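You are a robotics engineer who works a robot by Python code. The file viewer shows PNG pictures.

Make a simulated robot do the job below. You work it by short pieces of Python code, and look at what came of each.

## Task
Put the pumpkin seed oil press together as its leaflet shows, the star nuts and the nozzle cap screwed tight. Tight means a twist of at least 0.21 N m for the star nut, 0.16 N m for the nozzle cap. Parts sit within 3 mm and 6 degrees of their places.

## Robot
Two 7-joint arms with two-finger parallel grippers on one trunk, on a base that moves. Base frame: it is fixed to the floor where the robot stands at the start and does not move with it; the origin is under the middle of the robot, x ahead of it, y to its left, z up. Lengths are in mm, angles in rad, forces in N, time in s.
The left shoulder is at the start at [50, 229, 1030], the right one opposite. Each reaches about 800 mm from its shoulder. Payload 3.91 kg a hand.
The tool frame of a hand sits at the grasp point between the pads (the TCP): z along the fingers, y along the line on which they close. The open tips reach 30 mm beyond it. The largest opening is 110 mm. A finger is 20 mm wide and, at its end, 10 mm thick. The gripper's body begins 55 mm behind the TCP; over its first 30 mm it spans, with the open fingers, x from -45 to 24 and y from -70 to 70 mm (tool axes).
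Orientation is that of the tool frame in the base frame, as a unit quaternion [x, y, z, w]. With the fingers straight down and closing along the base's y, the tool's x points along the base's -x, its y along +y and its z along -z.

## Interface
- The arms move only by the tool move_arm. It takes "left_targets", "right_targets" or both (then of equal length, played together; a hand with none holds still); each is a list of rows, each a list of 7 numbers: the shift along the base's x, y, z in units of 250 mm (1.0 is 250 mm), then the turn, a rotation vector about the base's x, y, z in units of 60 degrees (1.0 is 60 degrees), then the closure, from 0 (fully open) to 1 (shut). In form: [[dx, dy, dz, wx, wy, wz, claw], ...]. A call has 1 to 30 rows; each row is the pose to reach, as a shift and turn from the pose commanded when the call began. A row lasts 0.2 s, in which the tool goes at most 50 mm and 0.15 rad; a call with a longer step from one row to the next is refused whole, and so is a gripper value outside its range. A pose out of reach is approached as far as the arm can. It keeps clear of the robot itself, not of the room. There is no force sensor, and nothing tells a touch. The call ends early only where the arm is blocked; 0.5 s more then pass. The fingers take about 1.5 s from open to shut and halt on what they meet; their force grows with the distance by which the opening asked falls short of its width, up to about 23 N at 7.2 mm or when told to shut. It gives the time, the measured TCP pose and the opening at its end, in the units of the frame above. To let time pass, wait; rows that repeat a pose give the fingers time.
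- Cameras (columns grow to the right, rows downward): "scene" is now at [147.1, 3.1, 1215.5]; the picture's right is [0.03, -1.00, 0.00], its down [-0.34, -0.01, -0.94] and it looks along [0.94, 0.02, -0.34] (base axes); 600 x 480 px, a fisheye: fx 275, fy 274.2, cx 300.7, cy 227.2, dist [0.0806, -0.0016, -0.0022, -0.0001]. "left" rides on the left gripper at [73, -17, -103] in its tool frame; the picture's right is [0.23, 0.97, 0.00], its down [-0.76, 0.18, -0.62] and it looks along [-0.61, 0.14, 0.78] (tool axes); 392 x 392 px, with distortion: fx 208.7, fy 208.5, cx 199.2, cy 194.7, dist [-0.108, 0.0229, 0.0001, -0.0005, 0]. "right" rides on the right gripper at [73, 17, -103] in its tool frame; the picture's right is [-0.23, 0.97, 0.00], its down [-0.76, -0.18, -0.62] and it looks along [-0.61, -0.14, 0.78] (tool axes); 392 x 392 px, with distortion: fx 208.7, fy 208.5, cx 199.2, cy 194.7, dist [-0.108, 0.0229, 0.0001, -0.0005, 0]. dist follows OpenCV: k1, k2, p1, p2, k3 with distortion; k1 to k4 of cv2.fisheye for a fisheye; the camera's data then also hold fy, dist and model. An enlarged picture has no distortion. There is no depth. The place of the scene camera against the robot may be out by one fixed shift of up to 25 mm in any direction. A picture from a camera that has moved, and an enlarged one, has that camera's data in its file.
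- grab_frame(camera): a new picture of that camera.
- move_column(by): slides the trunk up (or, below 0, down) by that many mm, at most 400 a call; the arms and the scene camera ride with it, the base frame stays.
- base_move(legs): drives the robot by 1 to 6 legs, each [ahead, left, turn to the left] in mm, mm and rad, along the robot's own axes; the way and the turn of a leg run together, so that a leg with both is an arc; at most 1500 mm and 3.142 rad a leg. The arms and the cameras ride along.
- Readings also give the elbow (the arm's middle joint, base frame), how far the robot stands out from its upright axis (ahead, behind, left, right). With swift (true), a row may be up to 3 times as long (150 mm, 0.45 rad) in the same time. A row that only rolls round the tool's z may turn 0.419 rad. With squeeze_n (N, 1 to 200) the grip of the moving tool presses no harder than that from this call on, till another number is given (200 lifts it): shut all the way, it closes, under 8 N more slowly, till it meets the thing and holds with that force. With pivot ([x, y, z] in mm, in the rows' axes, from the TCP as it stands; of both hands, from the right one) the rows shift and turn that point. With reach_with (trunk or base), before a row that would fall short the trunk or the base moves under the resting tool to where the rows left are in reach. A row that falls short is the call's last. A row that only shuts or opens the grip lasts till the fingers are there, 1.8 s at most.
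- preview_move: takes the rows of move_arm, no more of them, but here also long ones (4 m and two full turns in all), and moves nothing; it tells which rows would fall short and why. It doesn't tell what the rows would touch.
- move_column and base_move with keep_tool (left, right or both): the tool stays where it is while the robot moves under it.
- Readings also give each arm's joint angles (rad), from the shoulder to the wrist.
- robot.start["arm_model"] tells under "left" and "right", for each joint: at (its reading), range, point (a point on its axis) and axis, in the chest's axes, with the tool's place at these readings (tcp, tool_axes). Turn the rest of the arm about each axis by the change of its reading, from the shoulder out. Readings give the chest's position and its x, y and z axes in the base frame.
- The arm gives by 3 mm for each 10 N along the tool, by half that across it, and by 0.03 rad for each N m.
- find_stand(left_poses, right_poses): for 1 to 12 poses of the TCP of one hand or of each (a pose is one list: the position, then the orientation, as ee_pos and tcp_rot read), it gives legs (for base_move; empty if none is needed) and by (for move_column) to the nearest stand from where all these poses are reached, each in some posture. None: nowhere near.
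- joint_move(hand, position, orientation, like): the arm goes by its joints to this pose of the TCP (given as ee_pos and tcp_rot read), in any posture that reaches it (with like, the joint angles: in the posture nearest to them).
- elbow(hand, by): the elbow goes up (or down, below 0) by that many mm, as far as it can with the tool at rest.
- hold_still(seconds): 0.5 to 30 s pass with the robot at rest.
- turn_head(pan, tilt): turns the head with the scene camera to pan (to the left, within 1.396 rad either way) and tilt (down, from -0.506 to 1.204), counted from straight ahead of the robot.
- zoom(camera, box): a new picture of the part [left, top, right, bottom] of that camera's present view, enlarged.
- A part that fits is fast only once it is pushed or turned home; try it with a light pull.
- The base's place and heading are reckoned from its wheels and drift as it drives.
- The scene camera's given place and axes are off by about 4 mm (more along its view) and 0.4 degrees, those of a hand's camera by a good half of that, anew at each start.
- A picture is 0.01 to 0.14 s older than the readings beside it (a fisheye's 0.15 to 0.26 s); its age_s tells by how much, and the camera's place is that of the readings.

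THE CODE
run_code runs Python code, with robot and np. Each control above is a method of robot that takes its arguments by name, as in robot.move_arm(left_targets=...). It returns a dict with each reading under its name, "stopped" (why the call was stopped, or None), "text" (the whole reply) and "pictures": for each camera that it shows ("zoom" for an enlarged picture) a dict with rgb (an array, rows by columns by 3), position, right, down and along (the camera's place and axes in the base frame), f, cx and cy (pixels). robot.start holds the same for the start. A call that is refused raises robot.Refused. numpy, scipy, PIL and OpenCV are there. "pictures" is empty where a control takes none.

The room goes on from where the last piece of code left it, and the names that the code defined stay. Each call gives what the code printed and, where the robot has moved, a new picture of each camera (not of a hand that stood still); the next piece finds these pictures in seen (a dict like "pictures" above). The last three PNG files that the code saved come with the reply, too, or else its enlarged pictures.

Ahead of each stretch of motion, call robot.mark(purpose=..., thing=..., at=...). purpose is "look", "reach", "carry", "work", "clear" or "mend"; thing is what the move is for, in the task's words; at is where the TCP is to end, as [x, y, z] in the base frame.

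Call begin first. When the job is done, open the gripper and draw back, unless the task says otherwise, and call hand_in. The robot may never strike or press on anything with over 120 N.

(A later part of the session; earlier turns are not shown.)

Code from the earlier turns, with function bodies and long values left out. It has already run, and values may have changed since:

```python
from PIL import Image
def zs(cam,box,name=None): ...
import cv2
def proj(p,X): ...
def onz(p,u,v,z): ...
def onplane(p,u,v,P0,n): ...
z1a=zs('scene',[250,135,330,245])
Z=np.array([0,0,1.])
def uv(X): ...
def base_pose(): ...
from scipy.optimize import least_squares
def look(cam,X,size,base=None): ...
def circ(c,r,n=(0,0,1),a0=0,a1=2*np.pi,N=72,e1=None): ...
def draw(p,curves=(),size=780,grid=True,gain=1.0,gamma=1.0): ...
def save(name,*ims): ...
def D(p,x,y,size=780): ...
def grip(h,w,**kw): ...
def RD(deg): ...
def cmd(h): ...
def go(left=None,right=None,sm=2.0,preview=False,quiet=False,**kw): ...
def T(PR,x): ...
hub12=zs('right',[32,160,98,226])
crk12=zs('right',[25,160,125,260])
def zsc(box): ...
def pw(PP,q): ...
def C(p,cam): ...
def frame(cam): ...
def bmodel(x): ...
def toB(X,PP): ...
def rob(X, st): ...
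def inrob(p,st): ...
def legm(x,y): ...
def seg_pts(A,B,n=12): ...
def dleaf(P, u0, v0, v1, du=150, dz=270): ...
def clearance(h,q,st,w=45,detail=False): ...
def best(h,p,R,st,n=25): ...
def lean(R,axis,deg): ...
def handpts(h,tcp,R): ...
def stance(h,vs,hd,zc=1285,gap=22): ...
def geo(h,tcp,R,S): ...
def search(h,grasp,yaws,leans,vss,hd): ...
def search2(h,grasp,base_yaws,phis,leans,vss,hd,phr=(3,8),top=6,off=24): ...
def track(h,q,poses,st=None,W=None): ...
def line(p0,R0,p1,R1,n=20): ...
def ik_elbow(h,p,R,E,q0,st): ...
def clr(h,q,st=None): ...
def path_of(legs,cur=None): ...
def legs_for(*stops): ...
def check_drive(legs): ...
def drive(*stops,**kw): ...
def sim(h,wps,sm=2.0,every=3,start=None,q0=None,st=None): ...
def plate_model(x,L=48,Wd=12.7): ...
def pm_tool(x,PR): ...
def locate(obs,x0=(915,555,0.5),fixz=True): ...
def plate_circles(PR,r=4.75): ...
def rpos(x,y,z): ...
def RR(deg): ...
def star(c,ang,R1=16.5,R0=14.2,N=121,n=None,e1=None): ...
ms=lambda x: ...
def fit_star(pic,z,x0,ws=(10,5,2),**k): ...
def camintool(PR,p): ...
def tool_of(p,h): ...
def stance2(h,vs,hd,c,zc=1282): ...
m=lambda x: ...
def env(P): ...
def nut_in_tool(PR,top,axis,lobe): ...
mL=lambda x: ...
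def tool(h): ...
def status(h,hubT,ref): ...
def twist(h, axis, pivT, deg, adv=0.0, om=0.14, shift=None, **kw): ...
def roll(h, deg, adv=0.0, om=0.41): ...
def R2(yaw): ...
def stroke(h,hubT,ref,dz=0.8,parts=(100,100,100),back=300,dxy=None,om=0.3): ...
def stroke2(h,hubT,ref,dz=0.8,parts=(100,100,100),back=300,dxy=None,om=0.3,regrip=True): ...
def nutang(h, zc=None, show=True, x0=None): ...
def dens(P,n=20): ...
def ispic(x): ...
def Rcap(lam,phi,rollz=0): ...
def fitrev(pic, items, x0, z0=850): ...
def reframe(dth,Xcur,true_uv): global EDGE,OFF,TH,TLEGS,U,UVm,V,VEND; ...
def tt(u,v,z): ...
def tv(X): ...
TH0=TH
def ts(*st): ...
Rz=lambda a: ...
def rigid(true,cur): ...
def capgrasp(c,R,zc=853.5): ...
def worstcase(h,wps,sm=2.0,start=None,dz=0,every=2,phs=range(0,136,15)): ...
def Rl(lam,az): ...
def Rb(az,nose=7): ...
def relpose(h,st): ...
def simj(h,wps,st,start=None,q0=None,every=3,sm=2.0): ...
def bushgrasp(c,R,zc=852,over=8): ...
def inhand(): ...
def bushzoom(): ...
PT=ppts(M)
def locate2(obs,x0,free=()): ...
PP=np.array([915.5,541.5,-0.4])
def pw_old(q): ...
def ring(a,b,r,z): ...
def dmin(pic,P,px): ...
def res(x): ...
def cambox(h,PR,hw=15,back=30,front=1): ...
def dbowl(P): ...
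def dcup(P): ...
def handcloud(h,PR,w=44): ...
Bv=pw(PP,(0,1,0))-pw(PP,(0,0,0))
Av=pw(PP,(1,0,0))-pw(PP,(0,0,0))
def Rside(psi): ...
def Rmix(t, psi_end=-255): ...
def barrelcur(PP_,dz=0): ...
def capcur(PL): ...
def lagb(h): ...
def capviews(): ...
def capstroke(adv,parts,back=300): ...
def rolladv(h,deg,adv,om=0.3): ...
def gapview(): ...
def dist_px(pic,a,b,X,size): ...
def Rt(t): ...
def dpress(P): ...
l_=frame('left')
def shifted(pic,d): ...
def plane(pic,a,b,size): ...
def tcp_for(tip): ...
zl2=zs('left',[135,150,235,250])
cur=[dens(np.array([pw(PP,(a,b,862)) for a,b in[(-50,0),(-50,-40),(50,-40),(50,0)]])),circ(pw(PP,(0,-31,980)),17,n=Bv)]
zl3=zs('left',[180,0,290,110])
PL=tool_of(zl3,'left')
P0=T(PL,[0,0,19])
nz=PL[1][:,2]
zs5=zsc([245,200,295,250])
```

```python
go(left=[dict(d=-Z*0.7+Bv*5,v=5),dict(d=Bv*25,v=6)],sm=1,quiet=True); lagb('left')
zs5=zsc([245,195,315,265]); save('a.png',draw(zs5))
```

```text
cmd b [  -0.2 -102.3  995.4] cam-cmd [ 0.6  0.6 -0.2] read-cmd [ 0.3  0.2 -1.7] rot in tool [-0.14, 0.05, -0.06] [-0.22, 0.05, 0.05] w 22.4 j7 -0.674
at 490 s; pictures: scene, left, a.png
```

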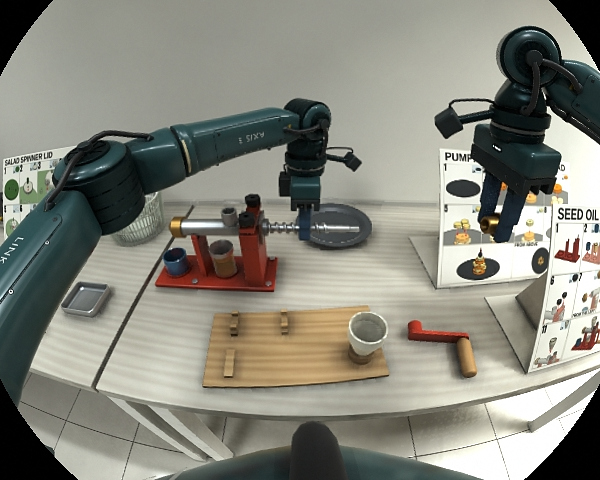

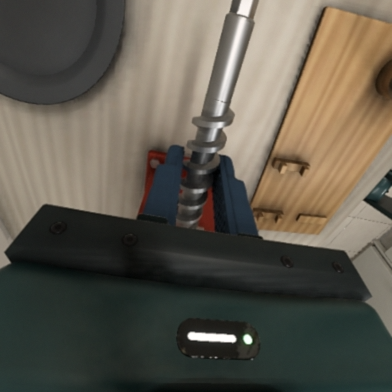

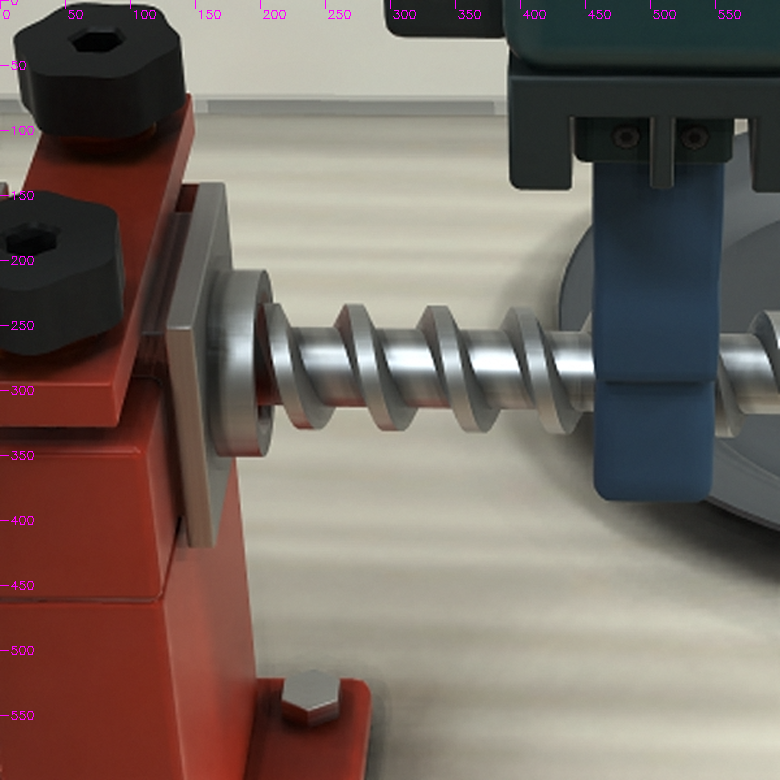

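```python
go(left=[dict(d=Z*0.6+Bv*54,v=10)],sm=1,quiet=True); lagb('left')
zs5=zsc([235,190,345,300]); zl=frame('left'); save('a.png',draw(zs5),draw(zl))
```

```text
cmd b [ -0.2 -48.3 996. ] cam-cmd [ 1.  -0.9 -0.2] read-cmd [-0.7 -1.1 -0.8] rot in tool [0.0, 0.27, 0.02] [0.09, 0.39, 0.05] w 22.4 j7 -0.688
at 492 s; pictures: scene, left, a.png
```

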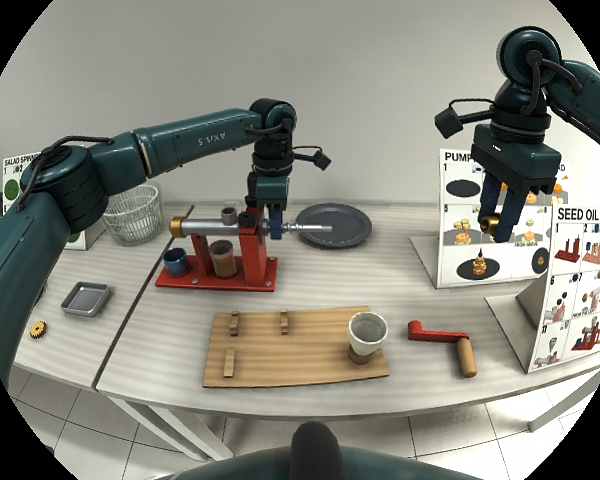

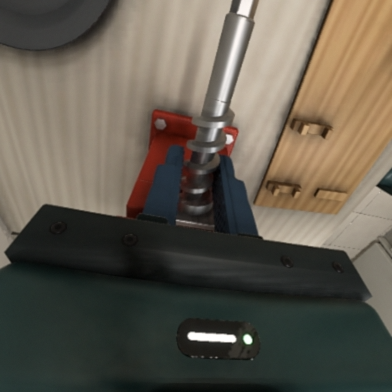

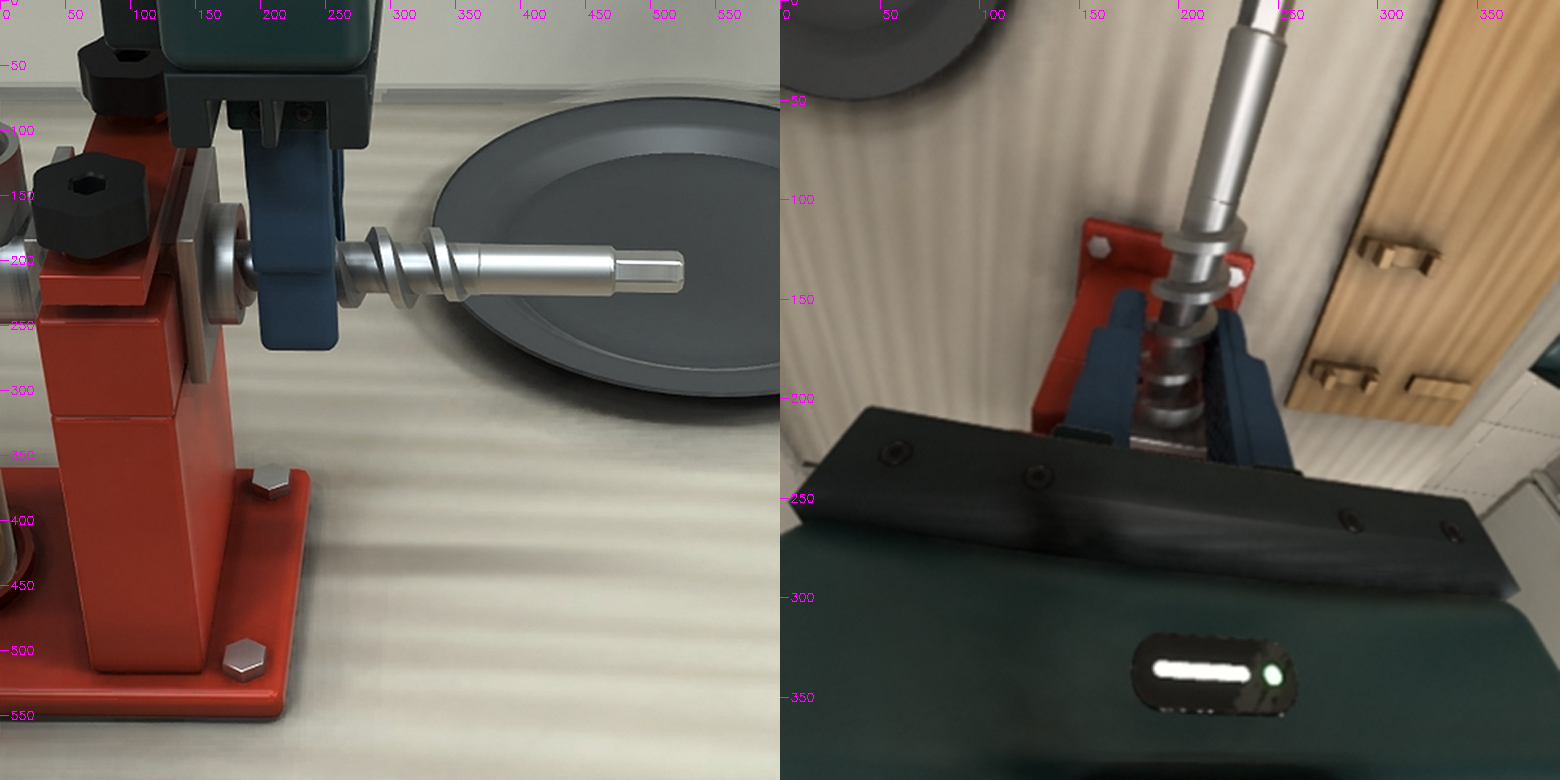

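```python
L=[]
for k,x in list(globals().items()):
    if ispic(x): L.append((k,x))
    elif isinstance(x,(dict,list,tuple)) and len(x)<60 and k not in('seen','L'):
        for kk,y in (x.items() if isinstance(x,dict) else enumerate(x)):
            if ispic(y): L.append((f'{k}[{kk!r}]',y))
U0=np.array([np.cos(TH0),np.sin(TH0),0]); V0=np.array([-np.sin(TH0),np.cos(TH0),0]); hub0=772*U0+247*V0+862*Z; nrm=np.cos(np.radians(-10))*U0+np.sin(np.radians(-10))*V0
cand=[]
for k,x in L:
    d=x['position']-hub0; dist=np.linalg.norm(d); fac=d@nrm/dist
    if fac>0.05 and -d@np.array(x['along'])/dist>0.5:
        q=proj(x,hub0); H,W=x['rgb'].shape[:2]
        if 0<q[0]<W and 0<q[1]<H: cand.append((x['f']/dist*fac,k,x,q)); print(k,round(dist),round(fac,2),round(x['f']/dist,2),q.round())
cand.sort(key=lambda t:-t[0]); ims=[]
for s_,k,x,q in cand[:4]:
    h=int(max(20,45*x['f']/np.linalg.norm(x['position']-hub0))); a=np.pad(x['rgb'],((h,h),(h,h),(0,0)))[int(q[1]):int(q[1])+2*h,int(q[0]):int(q[0])+2*h]
    ims.append(cv2.resize(a,(450,450),interpolation=cv2.INTER_CUBIC))
if ims: save('a.png',*ims)
Image.open('c.png').save('b.png')
```

```text
S7['left'] 792 0.07 0.26 [139. 252.]
R9 620 0.09 0.34 [190. 325.]
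R12 291 0.55 0.72 [ 76. 184.]
hub12 291 0.55 3.72 [268. 149.]
crk12 291 0.55 2.47 [211. 101.]
R13 519 0.15 0.4 [175. 305.]
S15['right'] 506 0.16 0.41 [175. 317.]
L25 535 0.28 0.39 [340. 210.]
L38 912 0.23 0.23 [256. 269.]
L39 943 0.23 0.22 [374. 344.]
l42 884 0.21 0.24 [252. 262.]
L50 530 0.16 0.39 [ 96. 221.]
at 492 s; pictures: a.png, b.png
```

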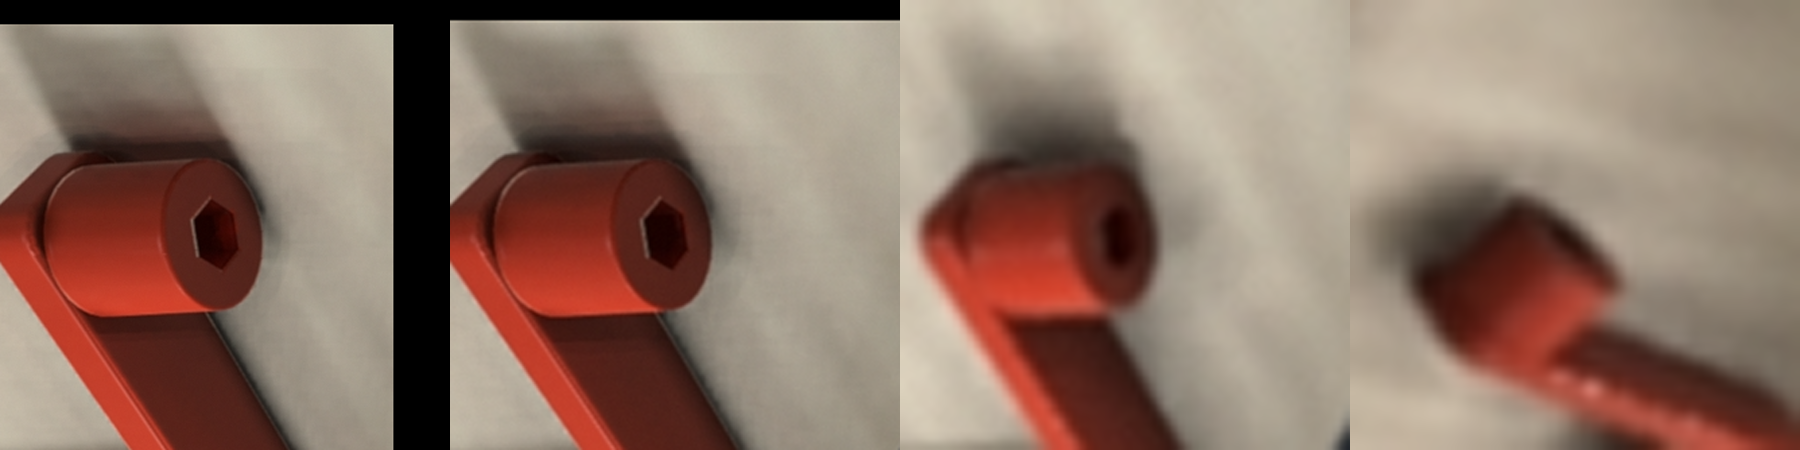

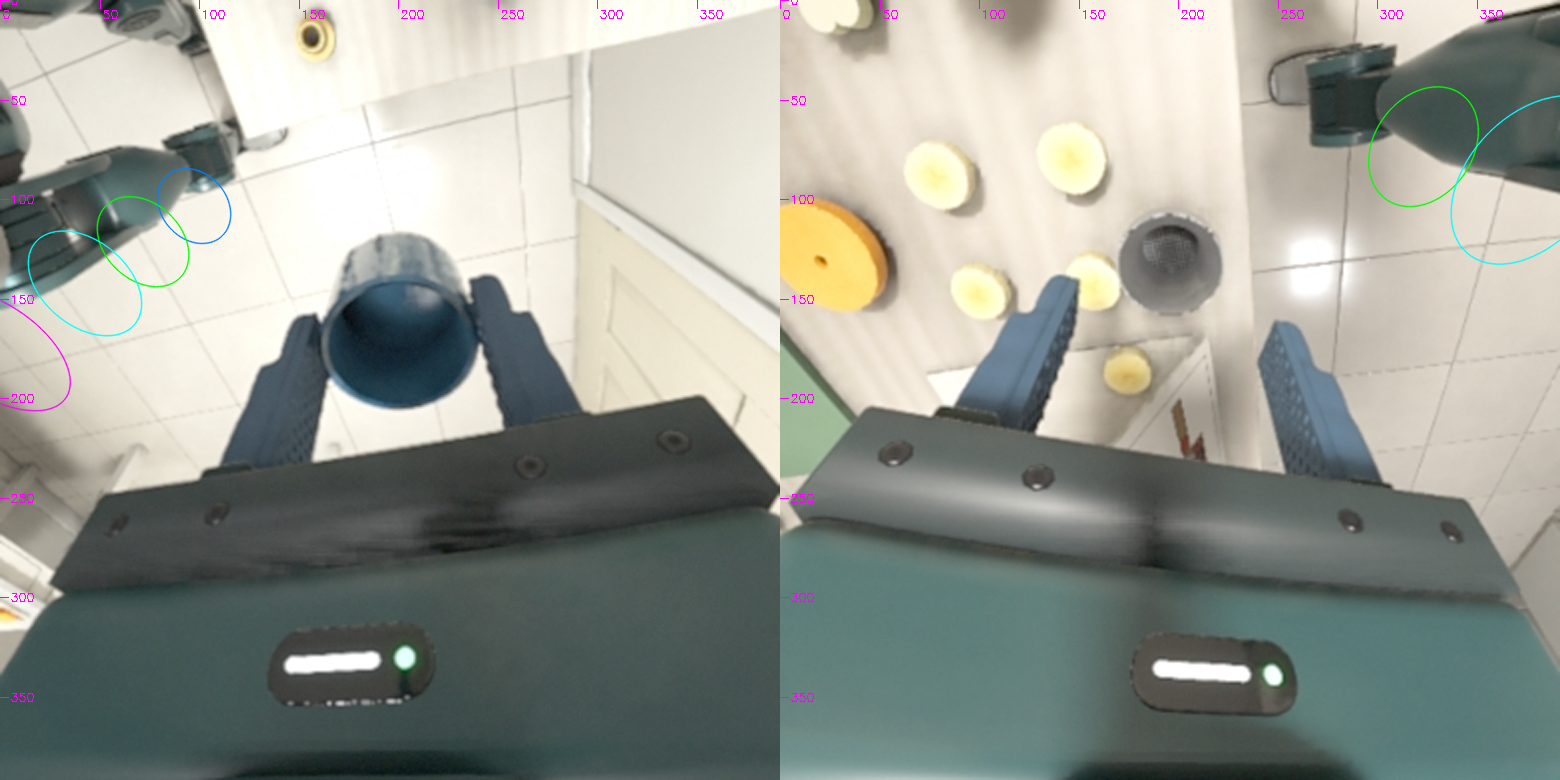

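```python
zC=zsc([395,305,485,395]); zRc=zs('right',[125,10,235,120])
save('a.png',draw(hub12,gamma=0.7),draw(crk12,gamma=0.7)); save('b.png',draw(zC),draw(zRc))
```

```text
at 492 s; pictures: a.png, b.png
```

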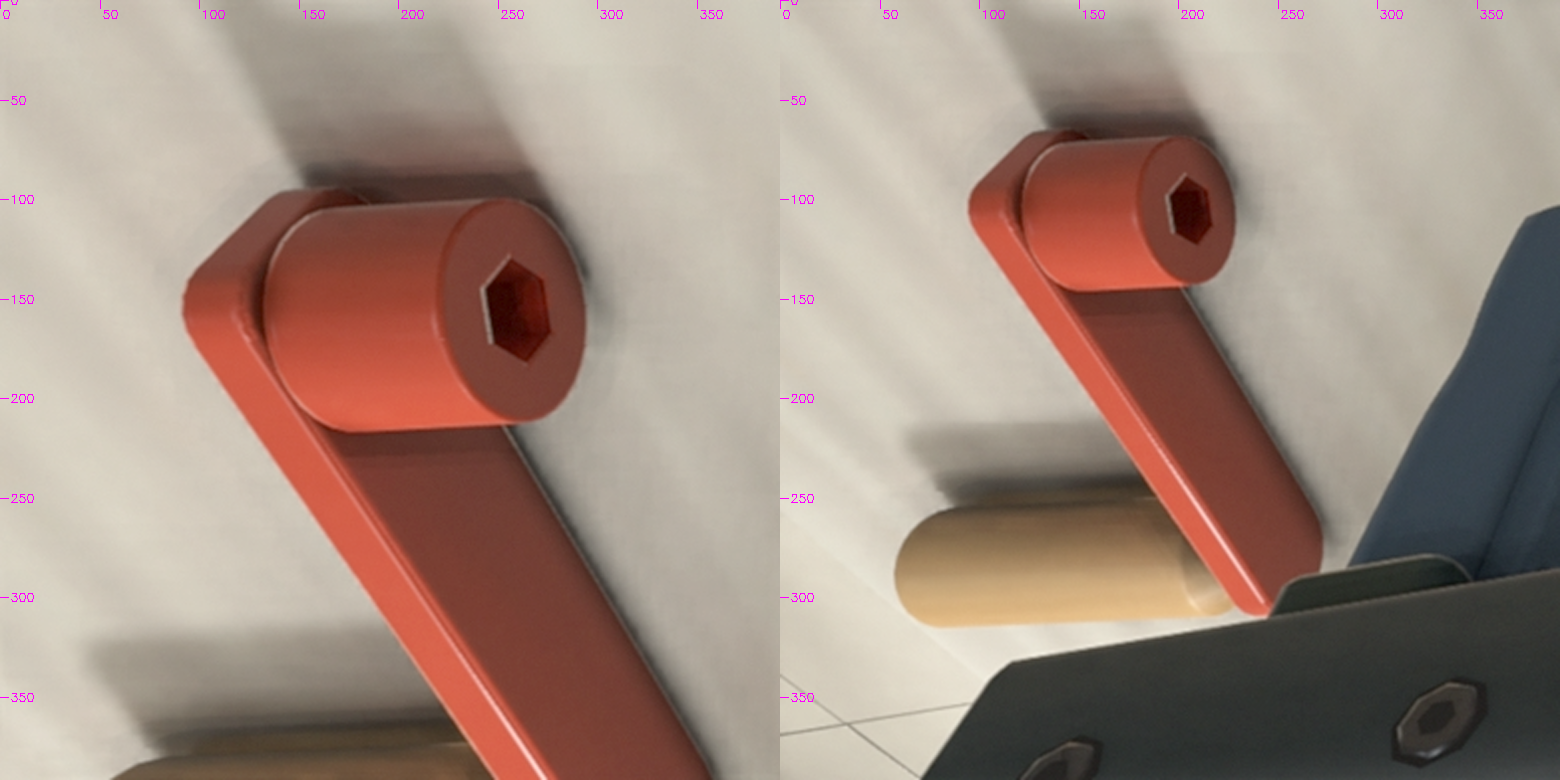

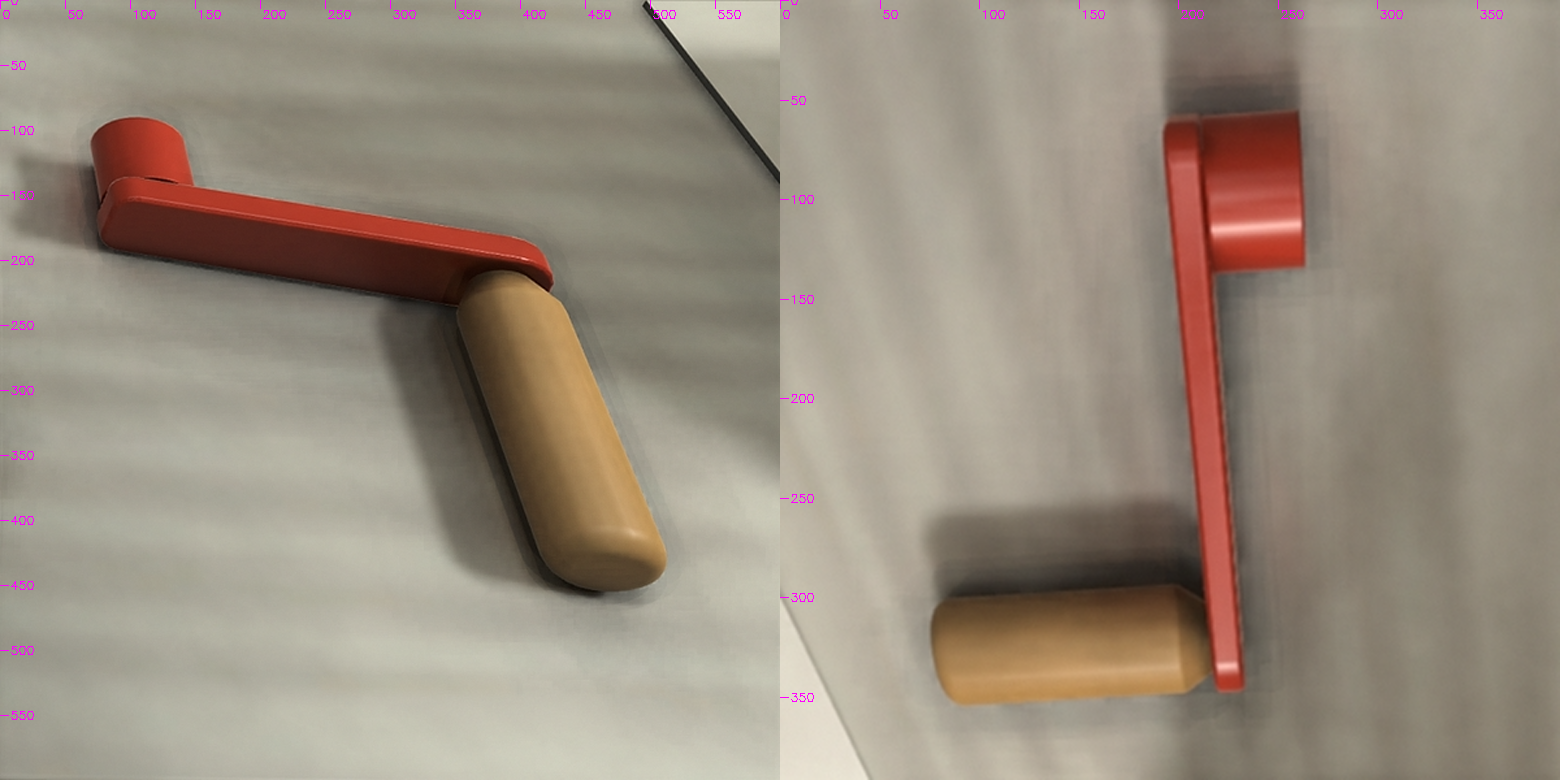

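```python
RP=RD(90+PP[2]); p0=cmd('left')[0]
pS=pw(PP,(0,-175,999))
Wl=[dict(w=38,t=2),dict(p=pS,R=RP,v=35)]
r=go(left=Wl,preview=True)
assert 'every row' in r['text']
go(left=Wl,sm=1.2)
zs5=zsc([255,185,355,285]); zl=frame('left'); save('a.png',draw(zs5),draw(zl))
```

```text
8 rows: every row is in reach
left uvz [912.1 366.7 998.1] err [-2.2  0.2 -0.9] roterr deg [-0.1  0.5 -0.2] w 37.6 j [1.72, -0.23, -1.63, 0.62, -1.4, 1.64, -0.73] elb [ 702.   579.1 1169. ]
t 493.8 chest [ 357.3  439.7 1124.6]
at 494 s; pictures: scene, left, a.png
```

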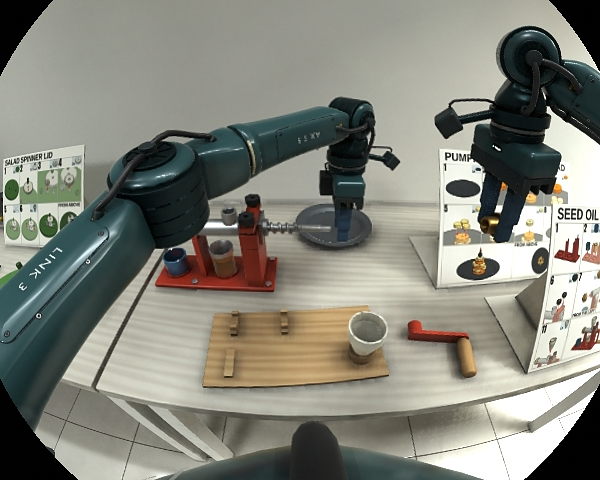

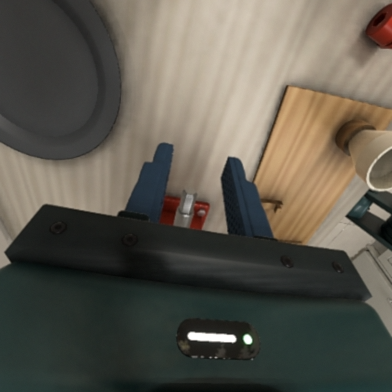

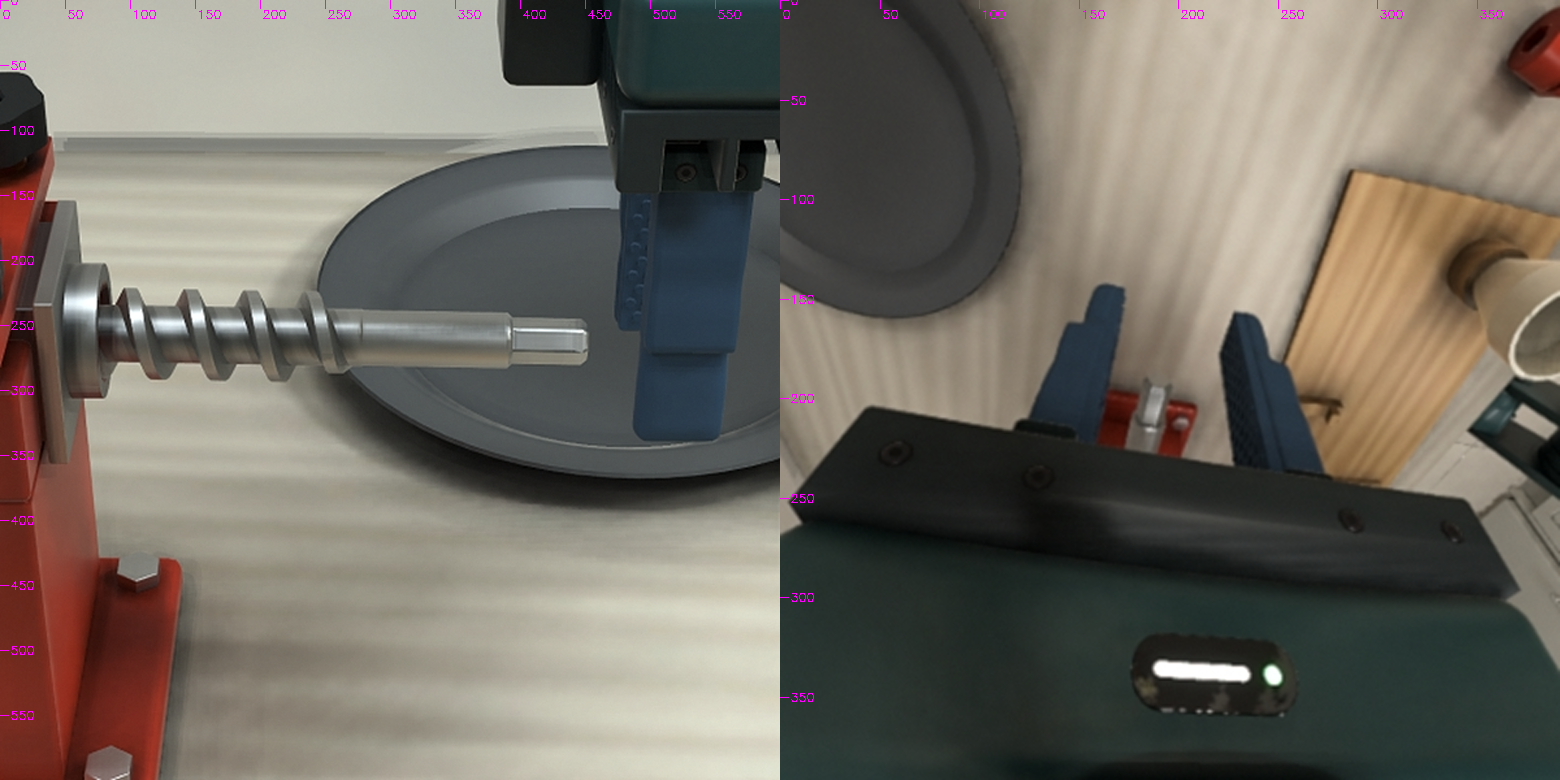

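```python
robot.mark(purpose='work',thing='screw',at=pw(PP,(0,-76,998)).tolist())
grip('left',0)
go(left=[dict(p=pw(PP,(0.8,-160,998.5)),v=7),dict(p=pw(PP,(0,-88,998)),v=12)],sm=1,quiet=True); lagb('left')
BOXE=[245,200,305,260]
zs5=zsc(BOXE); zl=look('left',pw(PP,(0,-60,980)),80); save('a.png',draw(zs5),draw(zl))
```

```text
left width 0.1
cmd b [  0. -88. 998.] cam-cmd [-0.2 -0.6 -1.1] read-cmd [-0.8 -1.2 -0.3] rot in tool [0.24, 0.03, 0.12] [0.24, 0.09, 0.05] w 0.1 j7 -0.675
at 497 s; pictures: scene, left, a.png
```

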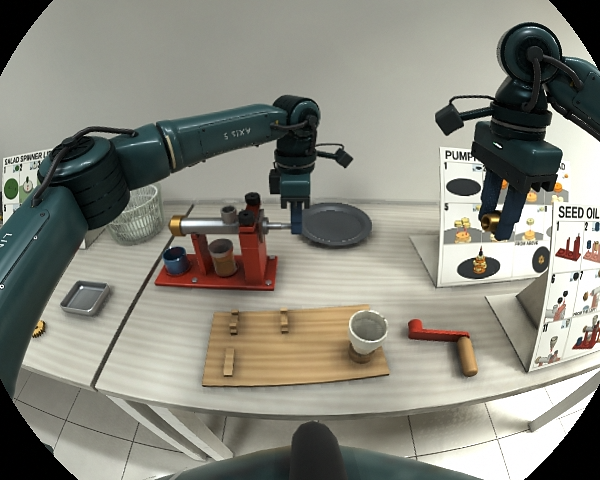

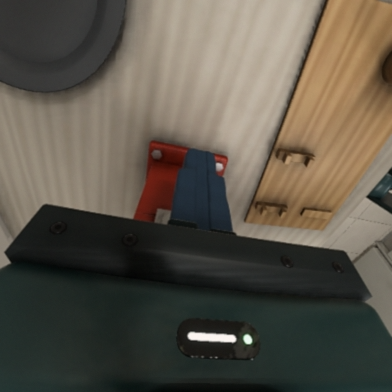

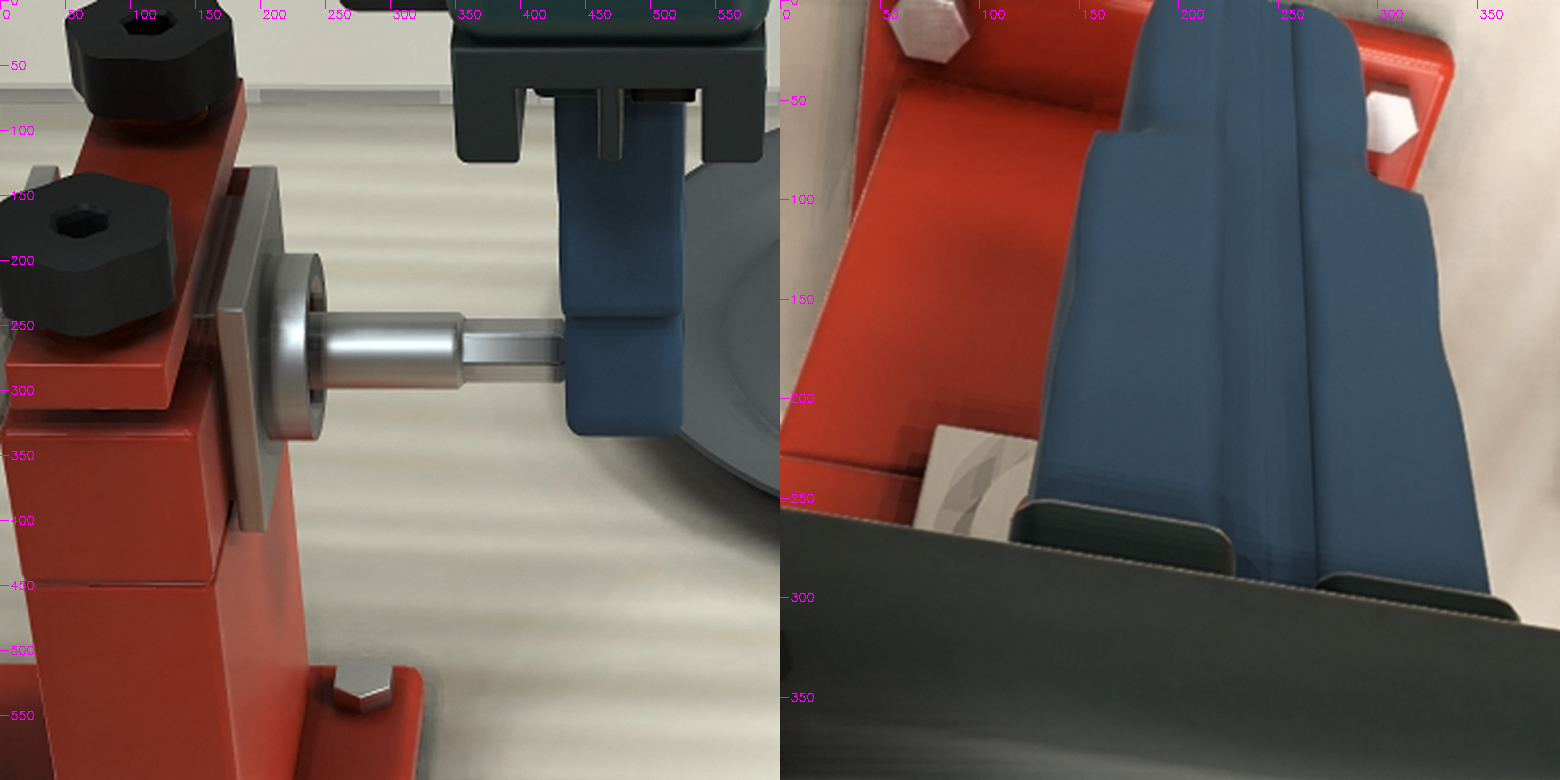

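```python
go(left=[dict(d=Bv*15.5,v=4)],sm=1,quiet=True); lagb('left')
zs6=zsc(BOXE); save('a.png',draw(zs5),draw(zs6))
```

```text
cmd b [ -0.  -72.5 998. ] cam-cmd [-0.7 -6.9  0.6] read-cmd [-2.  -8.4  0.3] rot in tool [0.27, 0.6, 0.43] [0.22, 0.58, 0.45] w 0.1 j7 -0.679
at 498 s; pictures: scene, left, a.png
```

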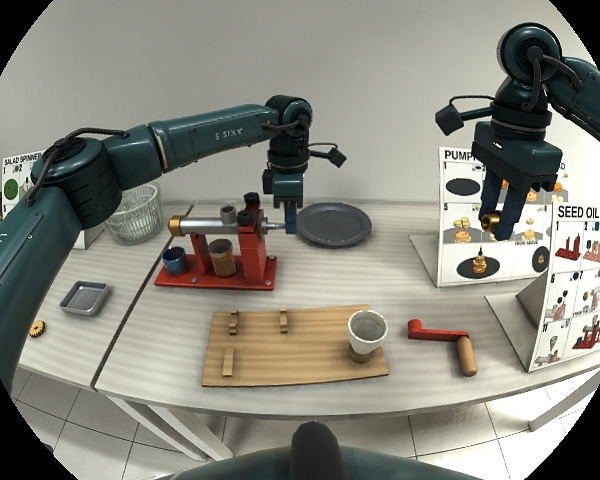

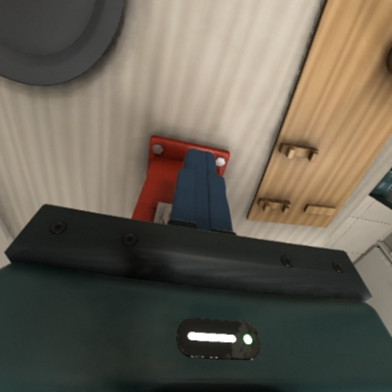

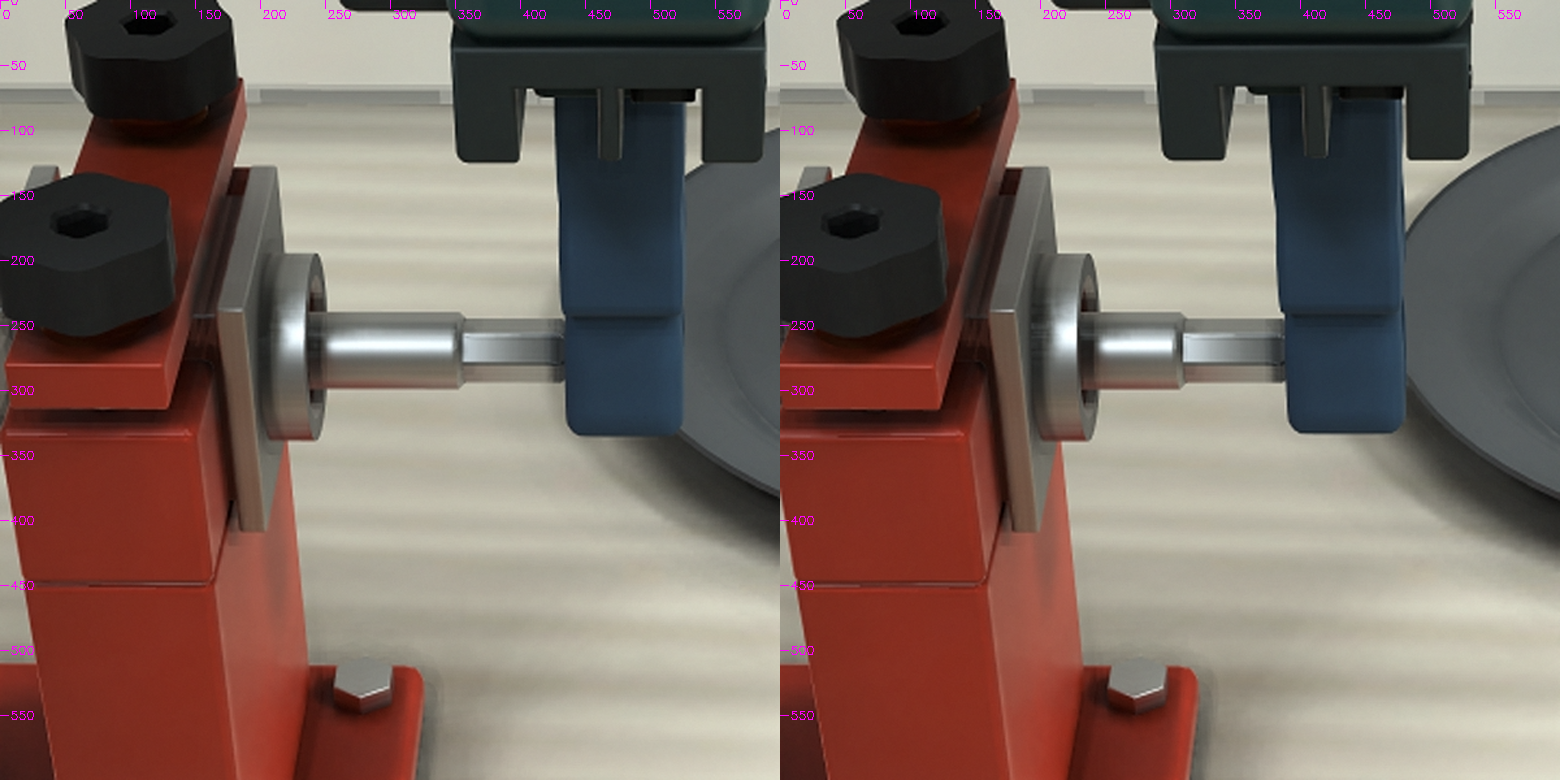

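```python
go(left=[dict(d=-Bv*10,v=8)],sm=0.5,quiet=True); lagb('left')
zs7=zsc(BOXE); save('a.png',draw(zs7))
Image.open('s.png').save('b.png'); Image.open('t.png').save('c2.png')
```

```text
cmd b [  0.  -82.5 998. ] cam-cmd [ 0.8  0.3 -0.2] read-cmd [-1.4  1.2 -0.4] rot in tool [-0.29, 0.12, -0.07] [-0.25, 0.23, -0.04] w 0.1 j7 -0.679
at 499 s; pictures: scene, a.png, b.png, c2.png
```

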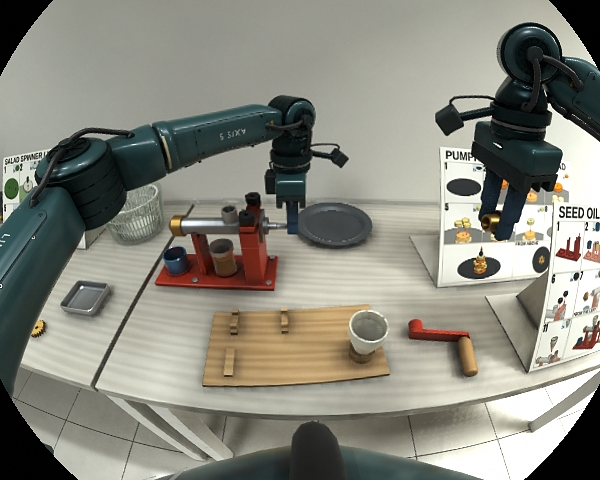

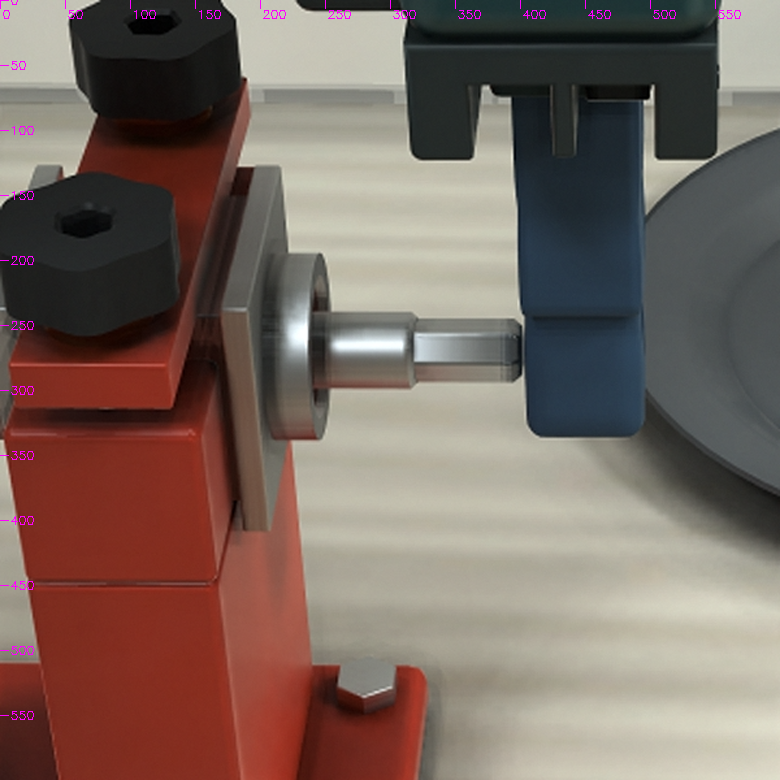

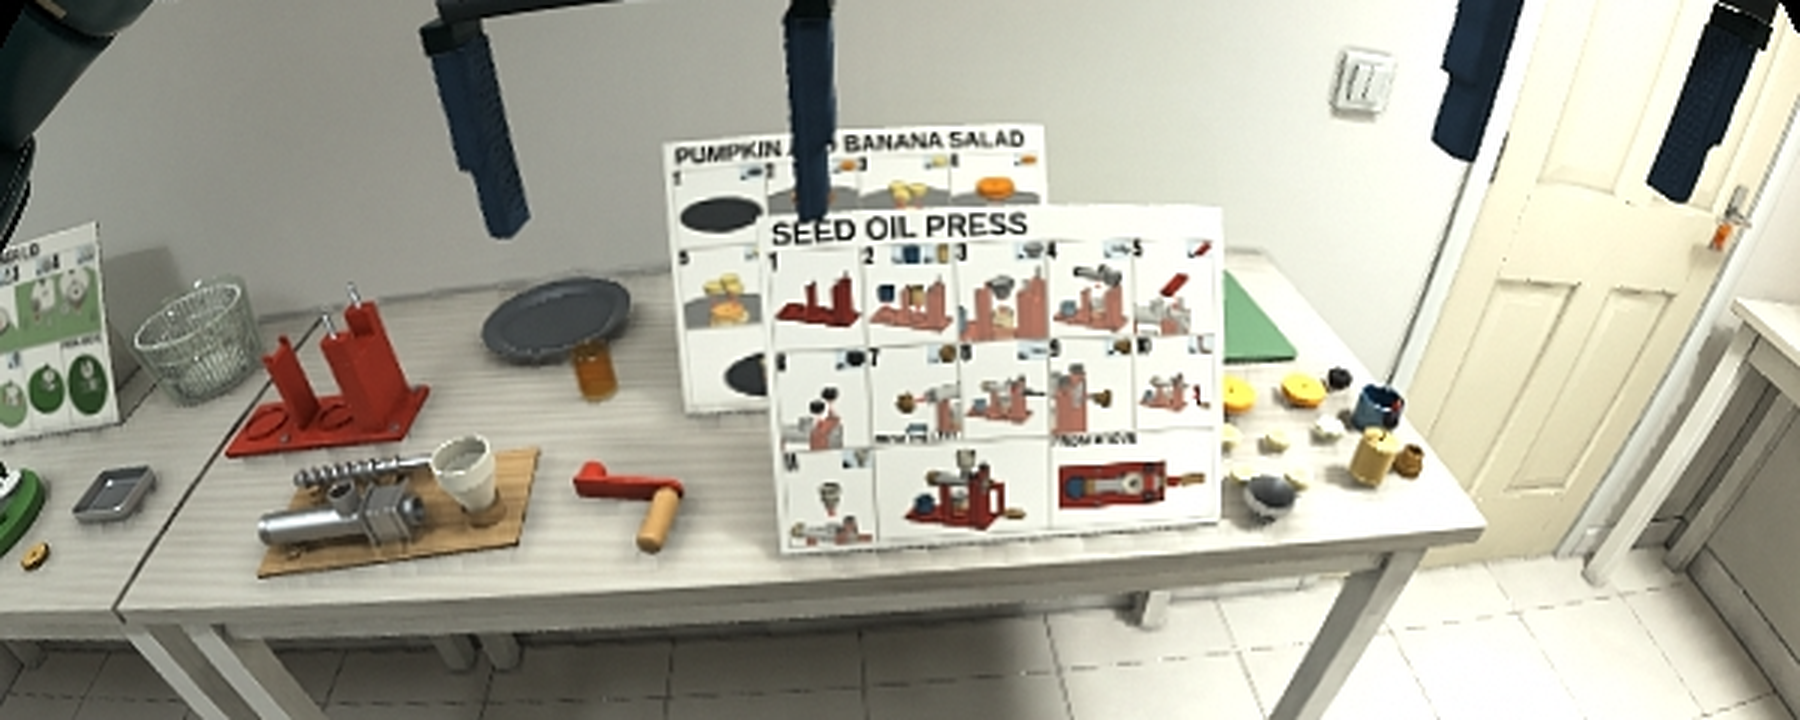

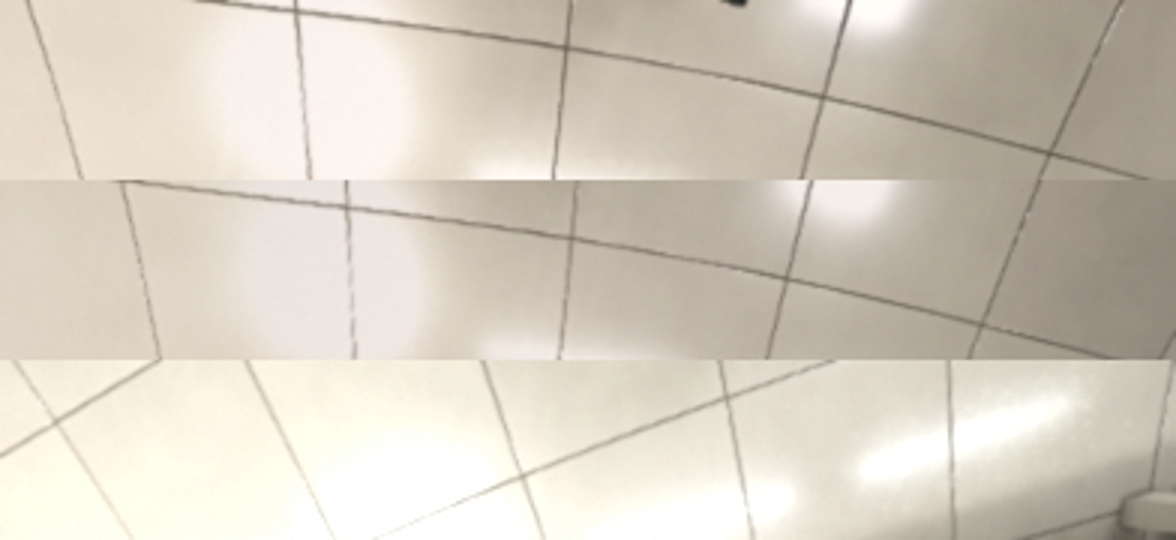

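```python
im=z1a['rgb']; k=600/780
def crop(im,x0,y0,x1,y1,s): return cv2.resize(im[int(y0*k):int(y1*k),int(x0*k):int(x1*k)],None,fx=s,fy=s,interpolation=cv2.INTER_LANCZOS4)
save('a.png',crop(im,500,530,770,730,5),crop(im,290,670,410,770,7))
names=[k_ for k_,x in globals().items() if ispic(x) and x['f']>600 and abs(uv(x['position'])[0]-131)<40]; print(names)
```

```text
['z1a', 'z1b', 'z1c']
at 499 s; pictures: a.png
```

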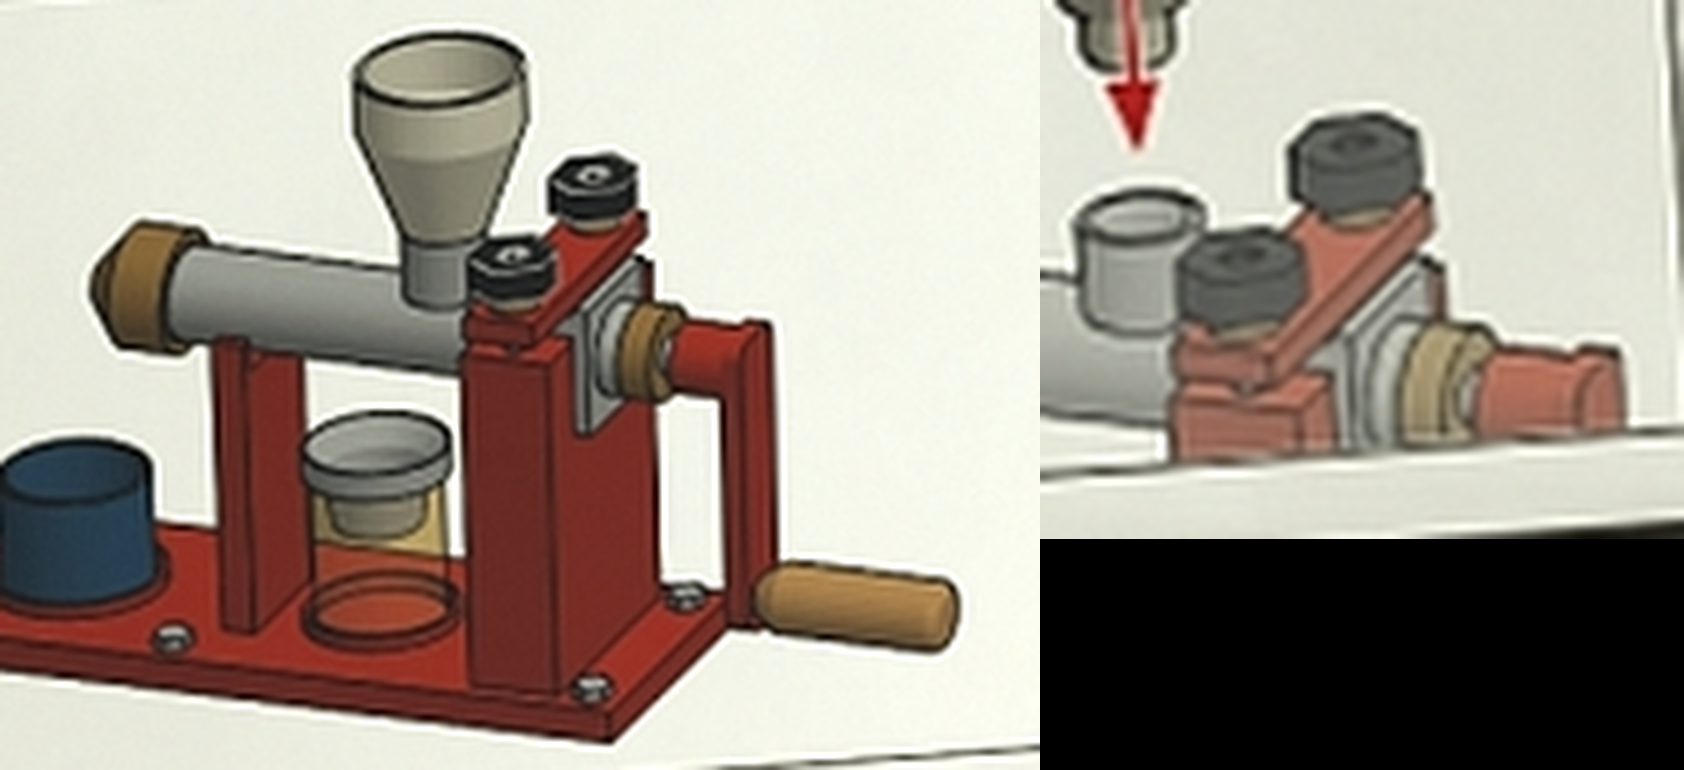

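```python
zb1=bushzoom(); PRb=tool_of(zb1,'right')
def tcirc(PR,c,ax,r,N=200):
    e1=np.cross(ax,[0,1,0] if abs(ax[1])<0.9 else [1,0,0]); e1/=np.linalg.norm(e1); e2=np.cross(ax,e1); t=np.linspace(0,2*np.pi,N)
    return PR[0]+(np.array(c)+r*np.outer(np.cos(t),e1)+r*np.outer(np.sin(t),e2))@PR[1].T
bp=dict(tin=[(205,205),(454,152),(370,106),(290,258),(260,137),(400,225)],tout=[(175,228),(484,140),(385,91),(275,278),(420,243)],sp=[(400,497),(300,492),(245,455),(500,452),(550,370)],
        ft=[(168,440),(310,554),(450,533),(570,462),(625,370),(600,285),(545,255),(200,515)],fb=[(380,672),(260,635),(520,640),(610,570)])
def bmodel(x):
    ax=np.array([np.cos(x[3]),x[4],-np.sin(x[3])]); ax/=np.linalg.norm(ax); c=x[:3]
    return dict(tin=(c+ax*x[8],ax,x[5]),tout=(c+ax*x[8],ax,x[6]),sp=(c+ax*x[9],ax,x[7]),ft=(c+ax*x[9],ax,16.8),fb=(c,ax,16.8))
def res(x):
    m=bmodel(x); return [dmin(zb1,tcirc(PRb,*m[k]),q) for k in bp for q in bp[k]]+[(x[8]-30)*3,(x[9]-12)*3,x[4]*300]
s=least_squares(res,[-14,0.4,22,0.17,0,8.5,10,11.3,30,12]); xb=s.x; print(xb.round(2),np.degrees(xb[3]),np.round(s.fun,1))
m=bmodel(xb); BUR=dict(base=xb[:3],ax=m['fb'][1],top=m['tin'][0]); print(BUR)
zsb=look('scene',T(PRb,[0,0,20]),60,base=C(frame('scene'),'scene')); zsb['hd']=base_pose()[2]
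save('a.png',draw(zb1,[tcirc(PRb,*m[k]) for k in m],gamma=0.7),draw(C(zsb,'scene'),[tcirc(PRb,*m[k]) for k in m],gamma=0.7))
```

```text
[-12.6   0.6  21.6   0.1  -0.    8.3  10.4  11.6  29.5  11.7] 7.602934653318711 [ 1.3  0.5  0.5  1.4  0.9  1.5  1.6  0.5  3.3  2.5  3.7  2.3  1.1  0.5
  2.1  1.9  1.8  0.6  1.4  1.5  0.5  3.8  0.1  2.   0.8  1.4  0.6  1.6
 -1.5 -0.8 -2.1]
{'base': array([-12.6,   0.5,  21.6]), 'ax': array([ 1. , -0. , -0.1]), 'top': array([16.7,  0.3, 17.7])}
at 499 s; pictures: a.png
```

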